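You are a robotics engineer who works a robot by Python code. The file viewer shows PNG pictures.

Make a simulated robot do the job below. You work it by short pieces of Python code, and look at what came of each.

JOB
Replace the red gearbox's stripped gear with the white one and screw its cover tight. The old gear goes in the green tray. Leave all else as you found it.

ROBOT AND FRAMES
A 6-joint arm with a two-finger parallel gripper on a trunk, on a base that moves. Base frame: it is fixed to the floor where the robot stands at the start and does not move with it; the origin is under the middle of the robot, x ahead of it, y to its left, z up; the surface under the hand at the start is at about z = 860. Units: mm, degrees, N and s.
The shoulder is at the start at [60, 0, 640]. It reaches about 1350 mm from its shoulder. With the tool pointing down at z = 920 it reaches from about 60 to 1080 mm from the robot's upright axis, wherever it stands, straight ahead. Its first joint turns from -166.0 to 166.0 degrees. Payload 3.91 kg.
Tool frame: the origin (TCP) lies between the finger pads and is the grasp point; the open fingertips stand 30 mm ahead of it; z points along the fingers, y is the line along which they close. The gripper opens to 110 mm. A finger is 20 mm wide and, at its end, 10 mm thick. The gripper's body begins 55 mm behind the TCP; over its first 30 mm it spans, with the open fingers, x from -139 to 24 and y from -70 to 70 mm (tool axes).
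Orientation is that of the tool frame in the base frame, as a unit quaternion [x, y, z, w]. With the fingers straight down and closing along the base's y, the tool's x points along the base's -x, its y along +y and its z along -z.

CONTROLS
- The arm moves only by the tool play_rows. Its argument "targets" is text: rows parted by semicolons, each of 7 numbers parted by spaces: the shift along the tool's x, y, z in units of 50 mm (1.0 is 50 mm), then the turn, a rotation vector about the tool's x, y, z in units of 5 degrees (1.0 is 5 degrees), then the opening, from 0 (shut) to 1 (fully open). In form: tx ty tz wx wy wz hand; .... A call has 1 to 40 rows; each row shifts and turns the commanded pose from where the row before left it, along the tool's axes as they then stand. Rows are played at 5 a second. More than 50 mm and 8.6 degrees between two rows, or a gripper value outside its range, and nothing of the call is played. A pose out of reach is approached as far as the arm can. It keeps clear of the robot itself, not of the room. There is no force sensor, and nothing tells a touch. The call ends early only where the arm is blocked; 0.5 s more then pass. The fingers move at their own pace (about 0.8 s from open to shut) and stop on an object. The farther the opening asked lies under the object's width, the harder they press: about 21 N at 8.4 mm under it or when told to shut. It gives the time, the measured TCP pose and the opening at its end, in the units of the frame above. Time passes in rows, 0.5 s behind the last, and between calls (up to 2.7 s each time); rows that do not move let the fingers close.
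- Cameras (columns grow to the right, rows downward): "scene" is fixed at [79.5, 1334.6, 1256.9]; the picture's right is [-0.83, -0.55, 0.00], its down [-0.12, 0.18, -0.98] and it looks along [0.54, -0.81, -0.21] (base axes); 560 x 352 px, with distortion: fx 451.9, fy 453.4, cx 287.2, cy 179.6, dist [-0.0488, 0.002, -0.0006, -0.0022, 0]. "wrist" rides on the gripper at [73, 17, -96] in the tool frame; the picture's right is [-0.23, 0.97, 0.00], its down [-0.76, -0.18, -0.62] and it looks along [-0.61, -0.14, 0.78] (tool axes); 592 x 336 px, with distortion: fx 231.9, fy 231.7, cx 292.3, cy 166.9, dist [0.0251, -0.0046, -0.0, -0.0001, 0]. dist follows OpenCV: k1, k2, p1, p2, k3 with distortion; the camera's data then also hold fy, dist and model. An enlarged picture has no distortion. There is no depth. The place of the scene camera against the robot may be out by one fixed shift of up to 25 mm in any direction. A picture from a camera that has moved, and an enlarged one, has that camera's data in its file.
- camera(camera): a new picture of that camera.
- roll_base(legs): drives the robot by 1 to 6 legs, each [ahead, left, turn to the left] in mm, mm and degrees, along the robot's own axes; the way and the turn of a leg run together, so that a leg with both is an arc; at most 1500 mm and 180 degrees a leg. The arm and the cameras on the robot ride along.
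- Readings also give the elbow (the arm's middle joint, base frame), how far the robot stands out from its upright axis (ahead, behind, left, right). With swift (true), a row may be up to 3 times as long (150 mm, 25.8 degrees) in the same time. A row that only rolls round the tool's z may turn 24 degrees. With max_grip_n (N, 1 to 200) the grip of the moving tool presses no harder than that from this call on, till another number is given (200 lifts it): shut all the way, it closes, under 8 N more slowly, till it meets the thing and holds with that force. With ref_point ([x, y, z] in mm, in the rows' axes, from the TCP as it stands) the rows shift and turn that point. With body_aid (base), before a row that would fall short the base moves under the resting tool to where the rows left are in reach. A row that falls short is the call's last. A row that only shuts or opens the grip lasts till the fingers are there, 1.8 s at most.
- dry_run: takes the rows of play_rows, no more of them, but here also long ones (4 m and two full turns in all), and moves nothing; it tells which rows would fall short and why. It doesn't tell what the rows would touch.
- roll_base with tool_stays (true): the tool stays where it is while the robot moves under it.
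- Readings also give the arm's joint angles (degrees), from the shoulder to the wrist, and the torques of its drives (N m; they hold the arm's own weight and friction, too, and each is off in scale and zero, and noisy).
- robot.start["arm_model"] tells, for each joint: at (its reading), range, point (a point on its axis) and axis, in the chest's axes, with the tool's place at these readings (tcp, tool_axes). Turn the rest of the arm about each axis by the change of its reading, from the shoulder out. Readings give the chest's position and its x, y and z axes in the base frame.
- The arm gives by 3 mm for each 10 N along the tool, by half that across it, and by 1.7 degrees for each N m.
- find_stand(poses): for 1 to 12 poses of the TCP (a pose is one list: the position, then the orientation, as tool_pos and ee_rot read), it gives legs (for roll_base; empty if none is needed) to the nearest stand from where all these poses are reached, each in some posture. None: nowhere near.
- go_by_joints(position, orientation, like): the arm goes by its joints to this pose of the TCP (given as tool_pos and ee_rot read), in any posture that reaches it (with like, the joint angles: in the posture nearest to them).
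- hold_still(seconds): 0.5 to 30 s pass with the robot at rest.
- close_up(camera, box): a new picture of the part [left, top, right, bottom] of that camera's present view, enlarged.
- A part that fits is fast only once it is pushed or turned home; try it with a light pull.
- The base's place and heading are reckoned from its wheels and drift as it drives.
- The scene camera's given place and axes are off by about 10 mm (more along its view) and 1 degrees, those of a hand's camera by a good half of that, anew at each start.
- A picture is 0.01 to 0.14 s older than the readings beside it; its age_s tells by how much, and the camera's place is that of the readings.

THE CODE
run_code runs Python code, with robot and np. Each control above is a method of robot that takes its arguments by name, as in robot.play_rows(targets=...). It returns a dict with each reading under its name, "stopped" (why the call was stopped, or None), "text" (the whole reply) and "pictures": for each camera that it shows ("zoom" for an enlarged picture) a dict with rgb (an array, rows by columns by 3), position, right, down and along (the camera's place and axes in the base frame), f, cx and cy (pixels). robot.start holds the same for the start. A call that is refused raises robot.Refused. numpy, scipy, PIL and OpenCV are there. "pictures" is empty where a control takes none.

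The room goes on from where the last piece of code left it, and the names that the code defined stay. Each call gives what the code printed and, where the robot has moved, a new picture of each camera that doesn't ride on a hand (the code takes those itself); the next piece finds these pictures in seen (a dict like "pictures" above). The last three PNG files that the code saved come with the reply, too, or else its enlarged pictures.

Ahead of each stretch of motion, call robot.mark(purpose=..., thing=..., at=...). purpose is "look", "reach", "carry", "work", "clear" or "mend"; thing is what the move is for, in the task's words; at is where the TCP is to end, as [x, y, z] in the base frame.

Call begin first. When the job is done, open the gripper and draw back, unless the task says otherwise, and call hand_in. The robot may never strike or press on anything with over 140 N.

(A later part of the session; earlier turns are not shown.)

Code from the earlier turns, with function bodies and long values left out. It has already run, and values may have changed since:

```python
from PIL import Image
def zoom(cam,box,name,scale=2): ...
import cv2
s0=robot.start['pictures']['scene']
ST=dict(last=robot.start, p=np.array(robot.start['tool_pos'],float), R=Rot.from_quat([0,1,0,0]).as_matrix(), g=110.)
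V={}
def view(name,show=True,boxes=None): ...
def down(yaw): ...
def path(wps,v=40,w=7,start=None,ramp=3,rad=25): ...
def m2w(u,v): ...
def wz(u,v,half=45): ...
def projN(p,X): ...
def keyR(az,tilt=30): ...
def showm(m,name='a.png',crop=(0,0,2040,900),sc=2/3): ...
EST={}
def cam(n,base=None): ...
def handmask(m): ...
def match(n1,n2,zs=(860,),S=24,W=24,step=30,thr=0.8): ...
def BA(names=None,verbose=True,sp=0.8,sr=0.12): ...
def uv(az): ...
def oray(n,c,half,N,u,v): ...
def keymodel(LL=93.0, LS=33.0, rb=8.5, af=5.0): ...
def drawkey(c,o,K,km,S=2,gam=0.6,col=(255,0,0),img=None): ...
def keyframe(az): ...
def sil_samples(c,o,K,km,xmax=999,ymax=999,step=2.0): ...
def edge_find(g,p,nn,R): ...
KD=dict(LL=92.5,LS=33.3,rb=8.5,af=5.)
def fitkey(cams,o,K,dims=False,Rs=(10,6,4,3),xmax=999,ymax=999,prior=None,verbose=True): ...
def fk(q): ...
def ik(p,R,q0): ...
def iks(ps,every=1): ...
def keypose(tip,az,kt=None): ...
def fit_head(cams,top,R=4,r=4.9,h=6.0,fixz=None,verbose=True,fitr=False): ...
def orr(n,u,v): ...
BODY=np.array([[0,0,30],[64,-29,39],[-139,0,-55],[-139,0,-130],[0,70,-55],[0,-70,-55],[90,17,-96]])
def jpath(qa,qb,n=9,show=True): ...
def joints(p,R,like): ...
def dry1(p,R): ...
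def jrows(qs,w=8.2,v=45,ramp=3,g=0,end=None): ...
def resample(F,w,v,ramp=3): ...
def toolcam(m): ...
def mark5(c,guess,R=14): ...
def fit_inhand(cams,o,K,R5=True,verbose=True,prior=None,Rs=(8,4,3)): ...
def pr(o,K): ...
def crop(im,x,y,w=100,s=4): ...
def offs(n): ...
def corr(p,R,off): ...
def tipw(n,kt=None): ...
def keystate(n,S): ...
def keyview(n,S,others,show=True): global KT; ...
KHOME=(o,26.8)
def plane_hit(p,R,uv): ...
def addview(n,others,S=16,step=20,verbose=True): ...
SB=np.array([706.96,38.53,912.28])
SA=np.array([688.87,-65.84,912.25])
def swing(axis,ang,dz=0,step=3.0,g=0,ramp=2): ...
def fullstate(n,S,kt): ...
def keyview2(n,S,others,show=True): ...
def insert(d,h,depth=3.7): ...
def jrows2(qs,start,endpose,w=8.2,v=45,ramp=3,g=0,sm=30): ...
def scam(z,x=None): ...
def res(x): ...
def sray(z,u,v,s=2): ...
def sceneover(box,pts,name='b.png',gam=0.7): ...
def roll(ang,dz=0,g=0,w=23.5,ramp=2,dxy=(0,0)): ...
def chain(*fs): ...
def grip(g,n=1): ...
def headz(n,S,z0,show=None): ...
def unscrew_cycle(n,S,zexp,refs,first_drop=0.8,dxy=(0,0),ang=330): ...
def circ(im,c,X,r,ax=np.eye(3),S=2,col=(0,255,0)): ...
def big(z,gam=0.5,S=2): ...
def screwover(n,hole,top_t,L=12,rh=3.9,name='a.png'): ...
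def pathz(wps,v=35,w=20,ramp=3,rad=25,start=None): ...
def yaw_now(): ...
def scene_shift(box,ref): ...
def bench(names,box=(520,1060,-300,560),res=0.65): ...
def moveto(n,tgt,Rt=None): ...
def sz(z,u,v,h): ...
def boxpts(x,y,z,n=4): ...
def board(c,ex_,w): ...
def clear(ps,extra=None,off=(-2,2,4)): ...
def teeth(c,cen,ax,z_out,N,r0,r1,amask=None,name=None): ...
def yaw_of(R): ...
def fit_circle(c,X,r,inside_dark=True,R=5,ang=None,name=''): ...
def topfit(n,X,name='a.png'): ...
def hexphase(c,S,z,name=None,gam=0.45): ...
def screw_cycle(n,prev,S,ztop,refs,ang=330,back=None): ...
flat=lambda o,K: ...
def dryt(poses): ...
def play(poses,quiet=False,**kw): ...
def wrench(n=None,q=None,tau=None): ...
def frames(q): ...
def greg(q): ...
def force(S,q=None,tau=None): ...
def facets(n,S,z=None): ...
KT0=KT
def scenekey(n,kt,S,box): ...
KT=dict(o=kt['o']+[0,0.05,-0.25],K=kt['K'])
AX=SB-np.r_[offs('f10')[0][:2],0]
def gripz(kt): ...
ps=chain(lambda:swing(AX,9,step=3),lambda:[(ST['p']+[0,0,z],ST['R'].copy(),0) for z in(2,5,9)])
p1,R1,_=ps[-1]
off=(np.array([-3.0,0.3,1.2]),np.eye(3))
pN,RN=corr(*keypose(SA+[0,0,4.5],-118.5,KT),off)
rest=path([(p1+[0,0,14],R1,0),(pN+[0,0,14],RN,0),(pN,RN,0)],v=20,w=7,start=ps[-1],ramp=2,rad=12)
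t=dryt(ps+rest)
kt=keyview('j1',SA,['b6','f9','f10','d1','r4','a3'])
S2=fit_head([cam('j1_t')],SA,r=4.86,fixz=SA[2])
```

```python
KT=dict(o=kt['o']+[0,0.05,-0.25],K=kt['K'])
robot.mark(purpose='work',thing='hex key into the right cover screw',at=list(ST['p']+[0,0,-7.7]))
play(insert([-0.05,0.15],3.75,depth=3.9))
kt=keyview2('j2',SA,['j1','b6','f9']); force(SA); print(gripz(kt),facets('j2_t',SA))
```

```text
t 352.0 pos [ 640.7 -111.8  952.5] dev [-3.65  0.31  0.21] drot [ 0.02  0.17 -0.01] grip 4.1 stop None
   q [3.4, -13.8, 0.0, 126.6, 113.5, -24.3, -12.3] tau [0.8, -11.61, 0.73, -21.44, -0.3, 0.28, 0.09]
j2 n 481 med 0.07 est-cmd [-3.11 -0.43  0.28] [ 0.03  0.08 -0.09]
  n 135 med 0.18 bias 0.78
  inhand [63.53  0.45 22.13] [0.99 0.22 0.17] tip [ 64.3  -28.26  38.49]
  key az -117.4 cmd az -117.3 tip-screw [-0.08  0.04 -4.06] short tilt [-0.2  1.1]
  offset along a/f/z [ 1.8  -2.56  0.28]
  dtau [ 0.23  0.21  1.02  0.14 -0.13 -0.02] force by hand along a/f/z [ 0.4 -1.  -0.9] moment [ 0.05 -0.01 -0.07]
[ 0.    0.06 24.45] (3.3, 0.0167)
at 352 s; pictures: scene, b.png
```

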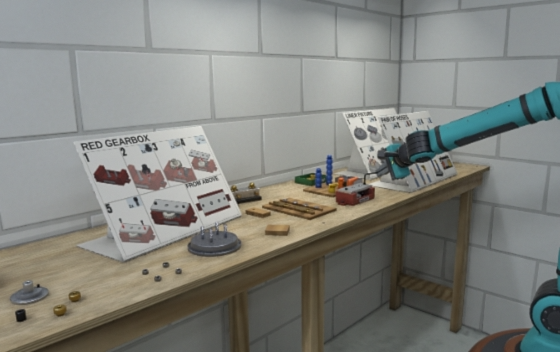

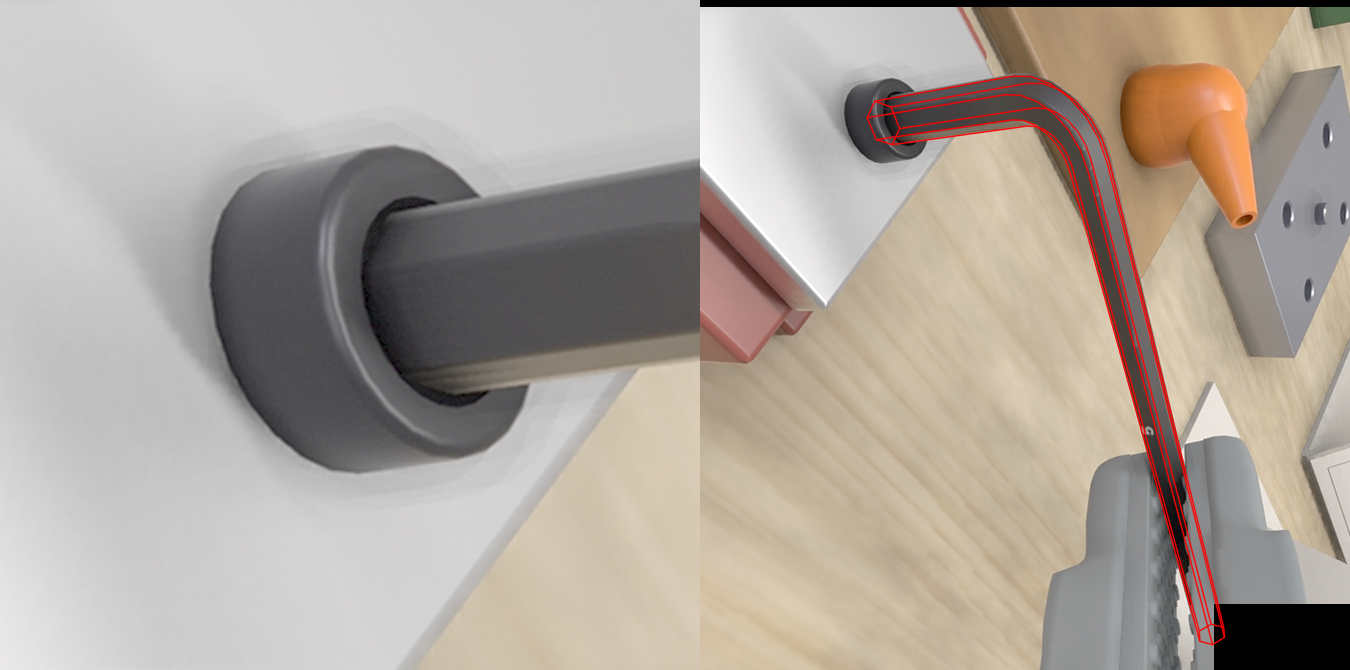

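```python
AX=SA-np.r_[offs('j2')[0][:2],0]
robot.mark(purpose='work',thing='tighten the right cover screw with the hex key',at=list(swing(AX,-72)[-1][0]))
play(swing(AX,-48,dz=-0.3,step=3))
kt=keyview2('j3',SA,['j2','a3','f12','f11','start']); force(SA); print(gripz(kt),facets('j3_t',SA))
```

```text
t 355.9 pos [622.5 -60.9 953. ] dev [-2.9   0.36  1.01] drot [-0.49 -0.08  0.14] grip 4.1 stop None
   q [-12.2, -3.3, 0.0, 117.0, 117.3, -77.9, 20.0] tau [-1.9, -19.99, 1.1, -18.3, 0.93, -0.39, 0.1]
j3 n 734 med 0.11 est-cmd [-3.32 -0.83  0.7 ] [-0.5  -0.08  0.14]
  n 138 med 0.08 bias 0.82
  inhand [63.71  0.22 20.99] [-0.04  0.74 -0.09] tip [ 64.51 -28.2   37.85]
  key az -164.5 cmd az -165.3 tip-screw [-0.05  0.06 -3.4 ] short tilt [ 1.1 -0.7]
  offset along a/f/z [ 3.41 -0.04  0.7 ]
  dtau [-2.63  1.49  2.92  1.79 -0.17 -0.01] force by hand along a/f/z [ 1.8 -6.2 -3.7] moment [ 0.04 -0.08 -0.73]
[ 0.    0.16 23.9 ] (10.4, 0.0281)
at 356 s; pictures: scene, b.png
```

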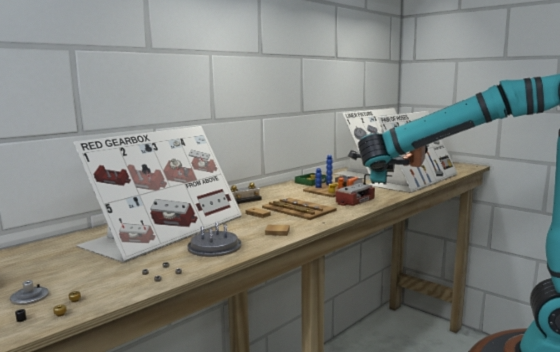

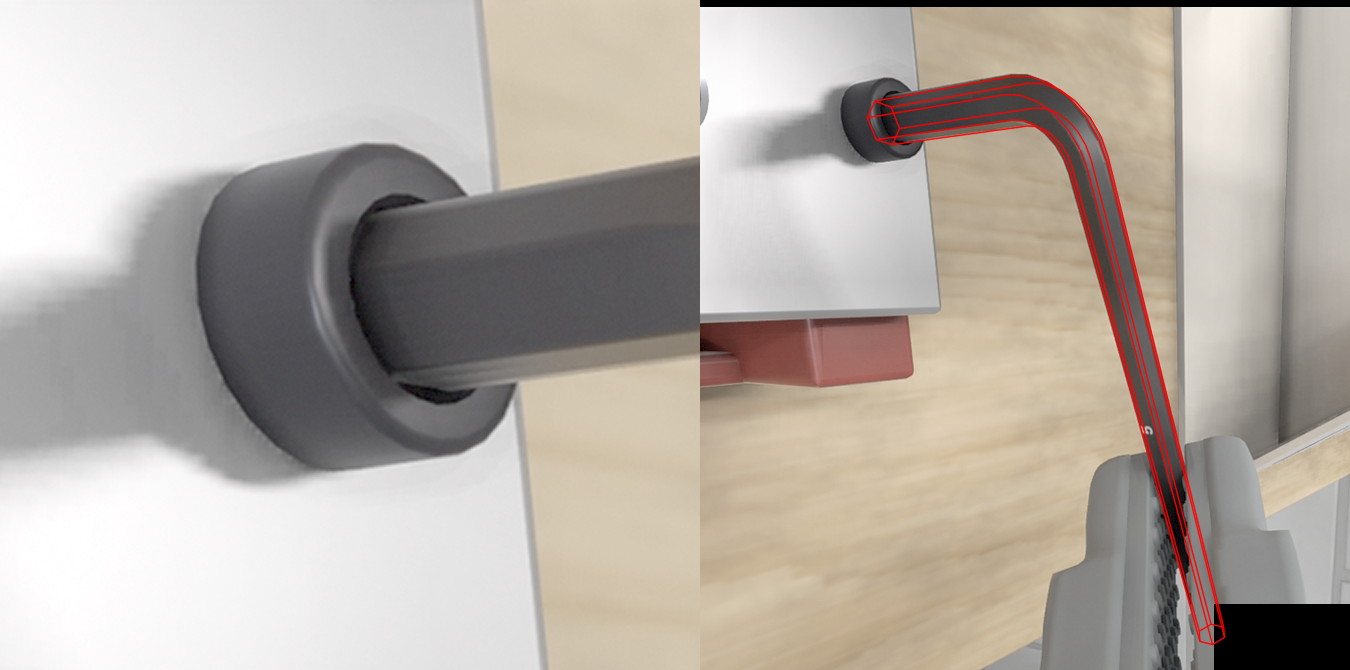

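```python
play(swing(AX,-25,dz=-0.6,step=2.5))
kt=keyview2('j4',SA,['j3','a3','a2','start']); force(SA); print(gripz(kt),facets('j4_t',SA))
```

```text
t 358.4 pos [630.2 -35.2 953. ] dev [-3.19 -1.68  1.61] drot [-0.45  0.34  0.34] grip 4.1 stop None
   q [-13.0, 4.9, 0.0, 107.8, 127.3, -98.3, 31.6] tau [-5.16, -26.85, 0.52, -18.75, 1.73, 0.0, 0.2]
j4 n 876 med 0.12 est-cmd [-3.7  -1.97  1.48] [-0.35  0.36  0.34]
  n 137 med 0.09 bias 0.86
  inhand [63.83 -0.2  20.26] [ 0.22  1.76 -0.48] tip [ 64.73 -28.7   36.98]
  key az 171.8 cmd az 169.7 tip-screw [ 0.09  0.05 -3.53] short tilt [ 0.7 -0.7]
  offset along a/f/z [3.27 2.61 1.48]
  dtau [-5.91  2.87  2.08  2.43  0.43  0.09] force by hand along a/f/z [  2.4 -10.4  -4.3] moment [-0.07 -0.18 -1.08]
[ 0.    0.16 24.31] (14.0, 0.0121)
at 358 s; pictures: scene, b.png
```

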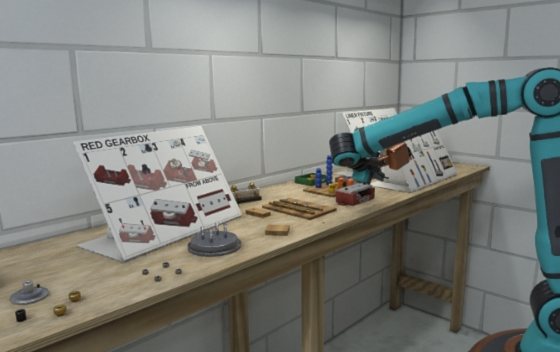

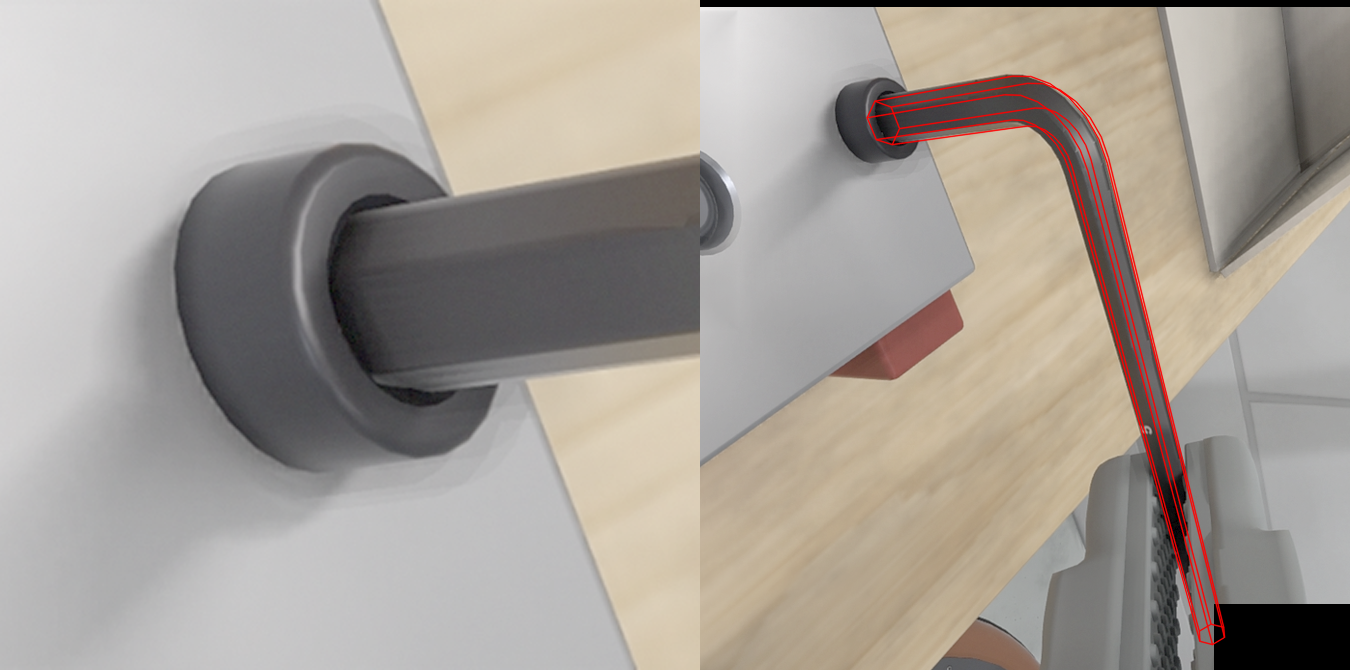

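```python
ps=chain(lambda:swing(AX,9,step=3),lambda:[(ST['p']+[0,0,z],ST['R'].copy(),0) for z in(2,6)])
p1,R1,_=ps[-1]
KTr=dict(o=np.array([63.7,0.25,21.7]),K=KT['K'])
def laypose(kt,dz):
    R=keyframe(26.8)@kt['K'].T; return KHOME[0]+[0,0,dz]-R@kt['o'],R
off=(np.array([-1.8,0.3,1.2]),np.eye(3)); pK,RK_=corr(*laypose(KTr,9),off)
q1,_=ik(p1,R1,ST['last']['joint angles']); q2,_=ik(p1+[0,10,60],R1,q1); q5,_=ik(pK,RK_,[-38,24,0,77,-29,86,16]); q4,_=ik(pK+[0,0,55],RK_,q5); print(q1,q5)
keep=dict(ST); good=None
for j5,w in((55,8.2),(55,7.8),(45,8.2),(65,8.2),(50,7.5)):
    back=jrows2([q1,q2,np.array([-21,7,0,97,j5+2,-16,20.]),np.array([-24,9,0,94,j5-2,16,19.]),q4,q5],ps[-1],(pK,RK_),w=w,sm=20)
    t=dryt(ps[2::2]+back); print(j5,w,len(back),t[:80])
    if t.startswith('every') and len(back)+3<=40: good=back; break
for p_,R_,g in good[::2]:
    Bp=BODY@R_.T+p_; print(p_.round(0),'tip',Bp[1].round(0),'minz',Bp[:,2].min().round(0))
clear(ps+good,np.array([[64,-29,39]]),off=off[0]); iks(ps+good,3)
```

```text
[-13.02   2.61   0.   110.27 123.98 -91.55  27.04] [-38.93  24.96   0.    78.01 -30.46  83.19  16.8 ]
55 8.2 36 every row is in reach
[630. -41. 972.] tip [692. -63. 927.] minz 927.0
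[ 656.  -31. 1025.] tip [723. -48. 985.] minz 985.0
[ 716.  -15. 1048.] tip [ 790.  -18. 1016.] minz 1004.0
[ 771.   16. 1074.] tip [ 845.   29. 1048.] minz 1022.0
[ 816.   60. 1098.] tip [ 886.   90. 1073.] minz 1038.0
[ 849.  116. 1116.] tip [ 911.  160. 1089.] minz 1051.0
[ 870.  177. 1125.] tip [ 919.  231. 1091.] minz 1058.0
[ 878.  239. 1123.] tip [ 912.  297. 1080.] minz 1058.0
[ 872.  304. 1103.] tip [ 886.  364. 1052.] minz 1046.0
[ 849.  365. 1077.] tip [ 842.  424. 1023.] minz 1023.0
[ 824.  416. 1052.] tip [800. 464. 992.] minz 992.0
[ 806.  450. 1025.] tip [774. 479. 957.] minz 957.0
[789. 469. 995.] tip [751. 477. 925.] minz 925.0
[776. 475. 969.] tip [736. 460. 900.] minz 900.0
[767. 469. 950.] tip [728. 433. 889.] minz 889.0
[763. 456. 942.] tip [727. 402. 895.] minz 895.0
[762. 441. 949.] tip [727. 376. 919.] minz 919.0
[762. 435. 919.] tip [727. 366. 899.] minz 894.0
clearance {'hoses': (136, 3), 'liner': (289, 0), 'red': (69, 41), 'tall': (140, 10), 'short': (125, 10), 'back': (206, 16), 'right': (839, 5)}
0 [633. -35. 951.] [-13.   5.   0. 108. 127. -97.  31.] dq 1.0 wrist [ 665.  139. 1055.] 
3 [629. -43. 951.] [-13.   3.   0. 111. 124. -91.  28.] dq 1.0 wrist [ 639.  134. 1055.] 
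6 [630. -41. 972.] [-13.   2.   0. 109. 124. -93.  26.] dq 1.0 wrist [ 639.  136. 1075.] 
9 [ 687.  -25. 1036.] [-15.   2.   0. 104. 115. -85.  22.] dq 6.0 wrist [ 645.  156. 1123.] 
12 [ 771.   16. 1074.] [-16.   3.   0. 102. 100. -67.  21.] dq 6.0 wrist [ 654.  175. 1127.] 
15 [ 834.   87. 1108.] [-18.   5.   0. 101.  86. -50.  21.] dq 6.0 wrist [ 662.  196. 1130.] 
18 [ 870.  177. 1125.] [-20.   6.   0.  99.  71. -33.  20.] dq 6.0 wrist [ 669.  216. 1133.] 
21 [ 877.  270. 1116.] [-21.   7.   0.  97.  57. -14.  20.] dq 6.0 wrist [ 675.  238. 1136.] 
24 [ 849.  365. 1077.] [-23.   9.   0.  95.  54.   8.  19.] dq 8.0 wrist [ 680.  267. 1140.] 
27 [ 815.  435. 1039.] [-26.  11.   0.  91.  42.  26.  18.] dq 6.0 wrist [ 691.  308. 1143.] 
30 [789. 469. 995.] [-29.  14.   0.  87.  25.  40.  17.] dq 6.0 wrist [ 702.  357. 1144.] 
33 [771. 473. 958.] [-32.  17.   0.  82.   7.  56.  16.] dq 6.0 wrist [ 709.  410. 1143.] 
36 [763. 456. 942.] [-35.  21.   0.  78. -11.  71.  15.] dq 6.0 wrist [ 712.  465. 1140.] 
39 [762. 435. 949.] [-39.  24.   0.  74. -30.  87.  15.] dq 6.0 wrist [ 709.  524. 1126.] 
41 [762. 435. 904.] [-39.  25.   0.  78. -30.  83.  17.] dq 1.0 wrist [ 709.  525. 1081.]
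at 358 s; pictures: scene
```

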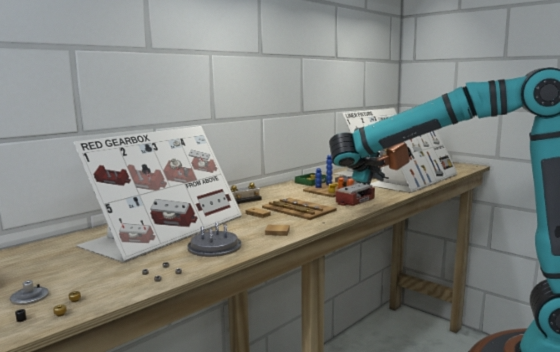

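```python
q4,_=ik(pK+[0,0,65],RK_,q5); good=None
for j5,w in((55,8.3),(55,8.0),(45,8.3),(65,8.3),(50,7.8)):
    back=jrows2([q1,q2,np.array([-18,3,0,101,j5+2,-16,20.]),np.array([-20,5,0,97,j5-2,16,19.]),np.array([-28,13,0,81,8,58,16.]),q4,q5],ps[-1],(pK,RK_),w=w,sm=20)
    t=dryt(ps[4:]+back); print(j5,w,len(back),t[:80])
    if t.startswith('every') and len(back)+1<=40: good=back; break
for p_,R_,g in good[::2]:
    Bp=BODY@R_.T+p_; print(p_.round(0),'tip',Bp[1].round(0),'minz',Bp[:,2].min().round(0))
clear(ps+good,np.array([[64,-29,39]]),off=off[0])
assert min((BODY@R_.T+p_)[:,2].min() for p_,R_,g in good[:-3])>905
robot.mark(purpose='clear',thing='hex key out of the right cover screw',at=list(p1))
play(ps[:4])
t=dryt(ps[4:]+good); print(t[:100]); assert t.startswith('every')
robot.mark(purpose='carry',thing='hex key back to its block',at=list(pK))
play(ps[4:]+good)
view('k7',show=False); addview('k7',['k2','k3','k4','k5'])
o,K=fit_inhand([toolcam(V['k7'])],KTr['o'],KTr['K'],prior=pr,Rs=(6,4,3)); p,R=EST['k7']; print(o,p+R@o-KHOME[0],R@K)
Image.fromarray(drawkey(toolcam(V['k7']),o,K,keymodel(**KD),S=1)[:700,600:1400]).save('b.png')
```

```text
55 8.3 36 every row is in reach
[630. -41. 972.] tip [692. -63. 927.] minz 927.0
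[ 654.  -34. 1026.] tip [721. -51. 985.] minz 985.0
[ 709.  -24. 1050.] tip [ 783.  -28. 1018.] minz 1006.0
[ 759.    0. 1077.] tip [ 834.   13. 1051.] minz 1024.0
[ 800.   38. 1103.] tip [ 871.   67. 1078.] minz 1042.0
[ 830.   86. 1122.] tip [ 892.  129. 1094.] minz 1056.0
[ 847.  140. 1131.] tip [ 896.  193. 1096.] minz 1063.0
[ 852.  194. 1128.] tip [ 887.  251. 1083.] minz 1064.0
[ 848.  255. 1111.] tip [ 862.  314. 1059.] minz 1055.0
[ 829.  311. 1090.] tip [ 822.  370. 1036.] minz 1036.0
[ 813.  358. 1079.] tip [ 791.  404. 1016.] minz 1016.0
[ 799.  390. 1065.] tip [769. 417. 996.] minz 996.0
[ 786.  407. 1050.] tip [750. 412. 978.] minz 978.0
[ 776.  409. 1037.] tip [739. 392. 968.] minz 968.0
[ 770.  417. 1008.] tip [732. 379. 948.] minz 948.0
[766. 423. 983.] tip [729. 369. 937.] minz 937.0
[763. 430. 971.] tip [728. 364. 942.] minz 942.0
[762. 435. 919.] tip [727. 366. 899.] minz 893.0
clearance {'hoses': (136, 3), 'liner': (289, 0), 'red': (69, 41), 'tall': (137, 10), 'short': (127, 10), 'back': (220, 16), 'right': (839, 5)}
t 359.8 pos [625.6 -40.1 952.1] dev [-3.53  2.97  0.71] drot [-0.52 -0.23 -0.14] grip 4.2 stop None
   q [-13.4, 2.0, 0.0, 111.3, 123.7, -91.6, 28.2] tau [0.63, -26.25, -0.84, -19.37, -0.04, -0.4, -0.04]
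every row is in reach
t 368.9 pos [759.1 436.5 906. ] dev [-2.84  1.85  1.52] drot [ 0.03 -0.21 -0.06] grip 4.1 stop None
   q [-39.3, 24.1, 0.0, 78.7, -30.8, 83.2, 17.4] tau [1.45, -51.28, -0.09, -22.56, -0.46, 0.21, 0.29]
k7 n 1472 med 0.06 est-cmd [-2.08  1.02  0.3 ] [-0.09 -0.15 -0.12]
  n 162 med 0.21 bias 0.33
[64.09  0.51 21.35] [-0.84  0.96  8.18] [[ 0.89  0.45  0.  ]
 [ 0.45 -0.89  0.01]
 [ 0.01 -0.01 -1.  ]]
at 369 s; pictures: scene, b.png
```

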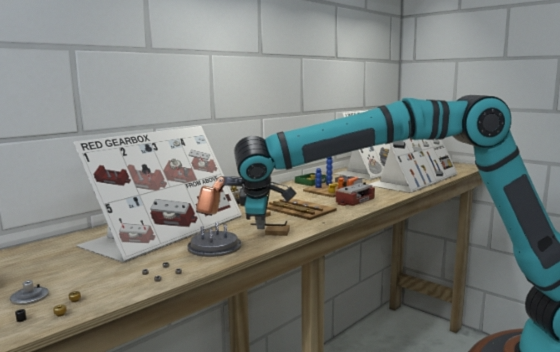

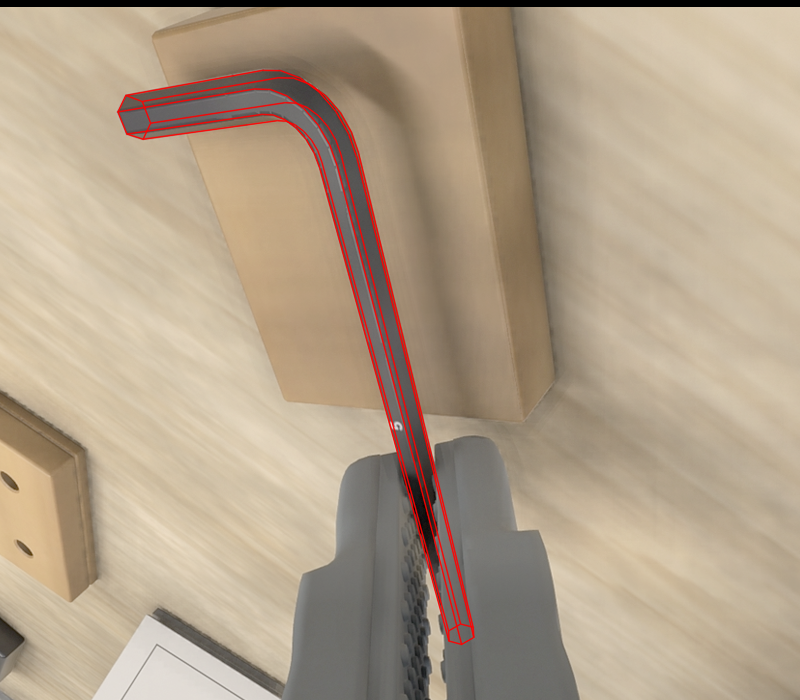

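```python
p,R=ST['p'].copy(),ST['R'].copy(); pd=p+[0.8,-0.7,-7.9]
robot.mark(purpose='carry',thing='hex key onto its block',at=list(pd))
play([(p+(pd-p)*f,R,0) for f in(0.35,0.7,0.9,1.0,1.0)]+[(pd,R,11)]*2)
end=np.array([660,230,1060.])
robot.mark(purpose='clear',thing='hand, clear of the bench',at=list(end))
ps=path([(pd-14*R[:,2],R,11),(pd-60*R[:,2]+[-5,-5,25],keyR(22,24),20),(end,down(5),110)],v=32,w=7,rad=22)
clear(ps); play(ps)
view('z1',show=False); addview('z1',['gb1','k1','k2'],S=20); showm(V['z1'])
z=sceneover([330,175,382,208],[],name='b.png')
zoom('scene',[220,150,400,262],'c.png')
```

```text
t 370.6 pos [761.1 434.6 898.4] dev [-1.64  0.65  1.82] drot [-0.11 -0.24 -0.04] grip 11.1 stop None
   q [-39.2, 24.3, 0.0, 79.2, -30.8, 82.5, 17.6] tau [1.09, -51.39, 0.36, -22.92, -0.36, 0.26, 0.36]
clearance {'hoses': (405, 12), 'liner': (561, 12), 'red': (72, 0), 'tall': (367, 12), 'short': (333, 12), 'back': (290, 0), 'right': (1092, 12)}
t 373.8 pos [ 657.6  231.1 1061.5] dev [-2.4  1.1  1.5] drot [-0.   -0.    0.04] grip 110.1 stop None
   q [-21.1, 4.2, 0.0, 86.3, 0.0, 89.3, 16.1] tau [0.69, -31.55, -0.11, -22.66, 0.26, 0.24, 0.24]
z1 n 1121 med 0.09 est-cmd [-1.06  0.18  0.8 ] [0.03 0.04 0.  ]
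at 374 s; pictures: scene, a.png, b.png, c.png
```

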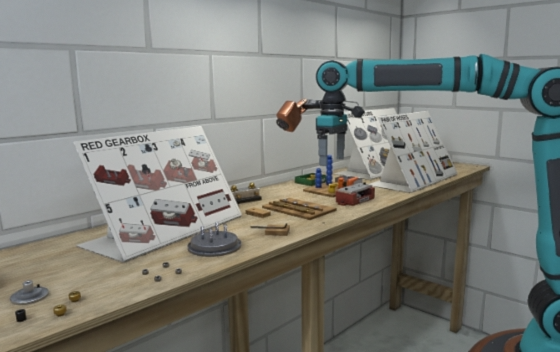

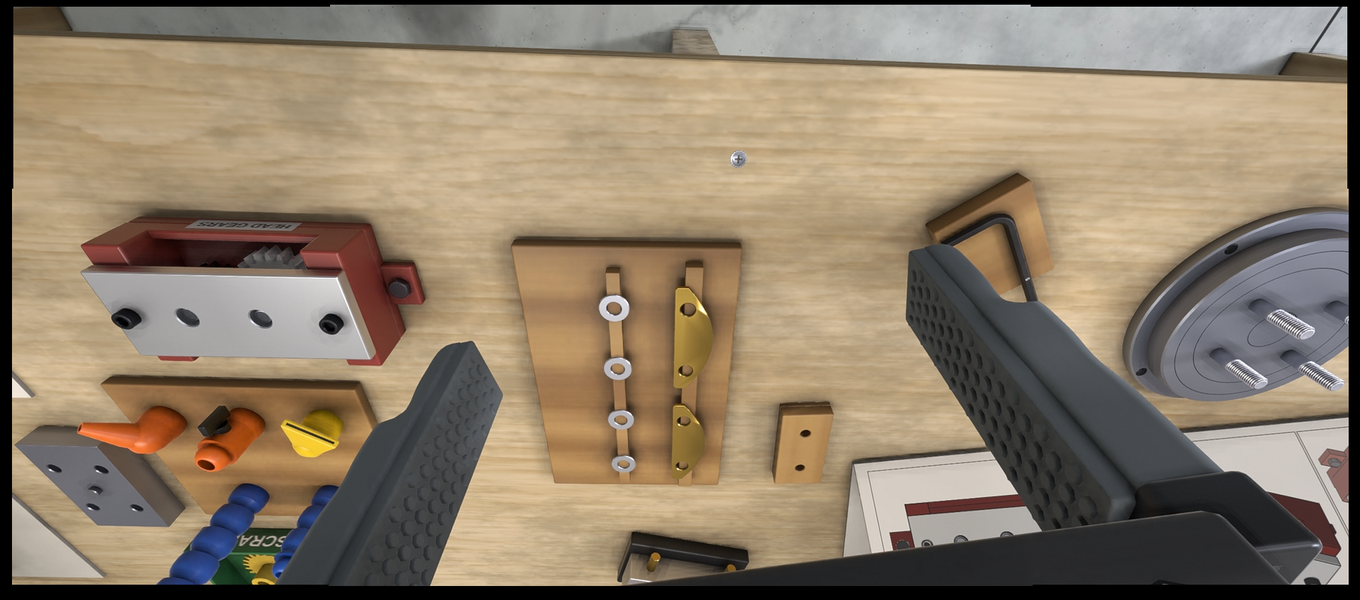

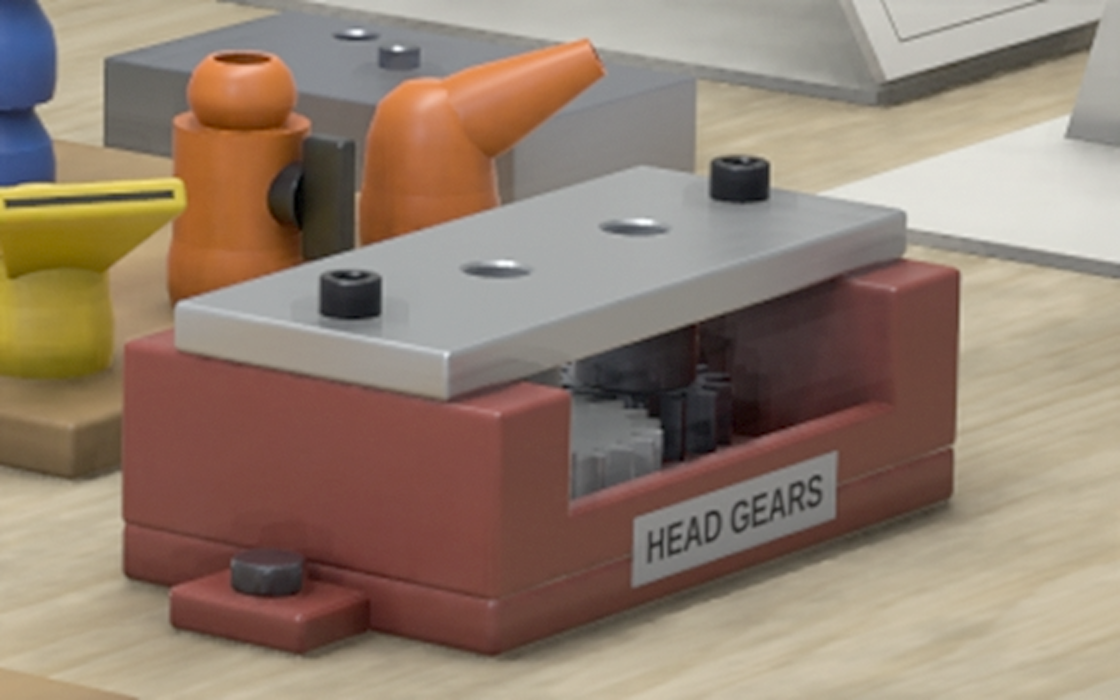

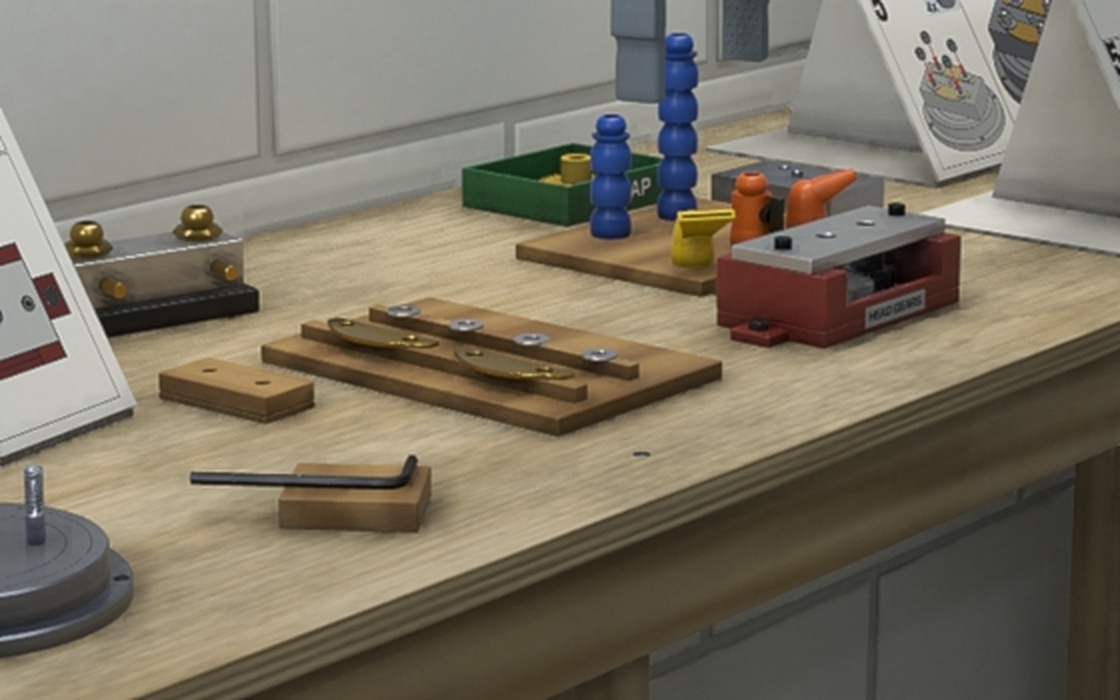

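```python
ims=[]
for nm,S in(('B',SB),('A',SA)):
    V['z1_'+nm]=wz(*m2w(*projN(cam('z1'),S))); c=cam('z1_'+nm); S2=fit_head([c],S,r=4.86,fixz=912.2); ims.append(hexphase(c,S2,912.25,gam=0.4))
Image.fromarray(np.hstack(ims)).save('a.png')
now=robot.camera(camera='scene')['pictures']['scene']['rgb'].astype(float); st=s0['rgb'].astype(float)
d=np.abs(cv2.GaussianBlur(now*st.mean()/now.mean(),(0,0),0.8)-cv2.GaussianBlur(st,(0,0),0.8)).max(2)
Image.fromarray(np.clip(d*6,0,255).astype(np.uint8)).resize((1120,704),Image.BICUBIC).save('b.png')
```

```text
head [706.98  38.43 912.2 ] r 4.86 n 62 med 0.08
head [688.89 -65.99 912.2 ] r 4.86 n 62 med 0.24
at 374 s; pictures: a.png, b.png
```

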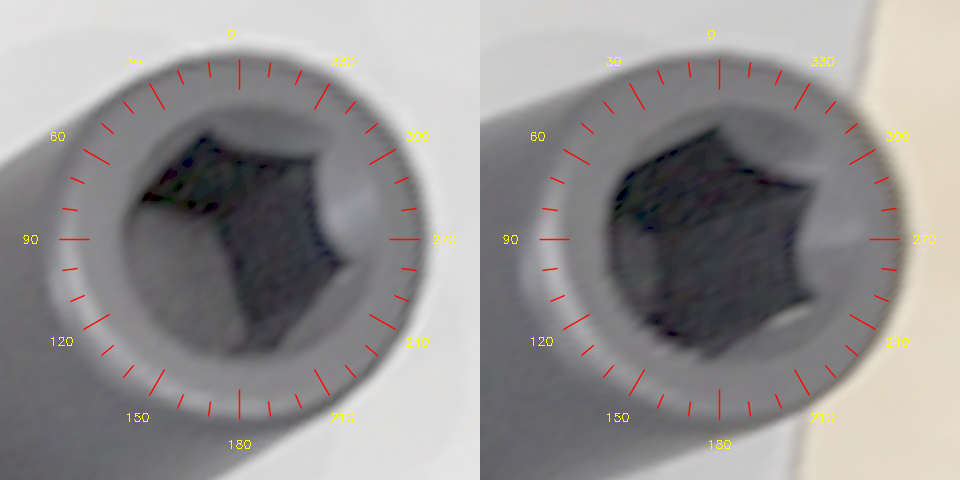

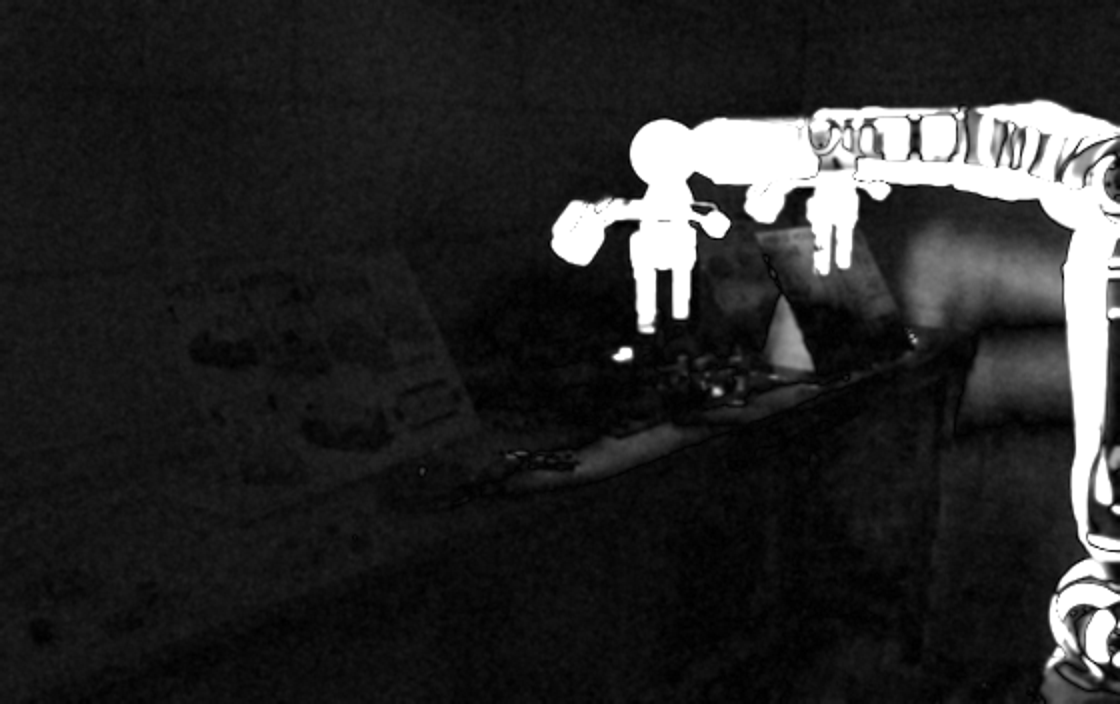

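Request:
hand_in()

```text
Handed in.
```

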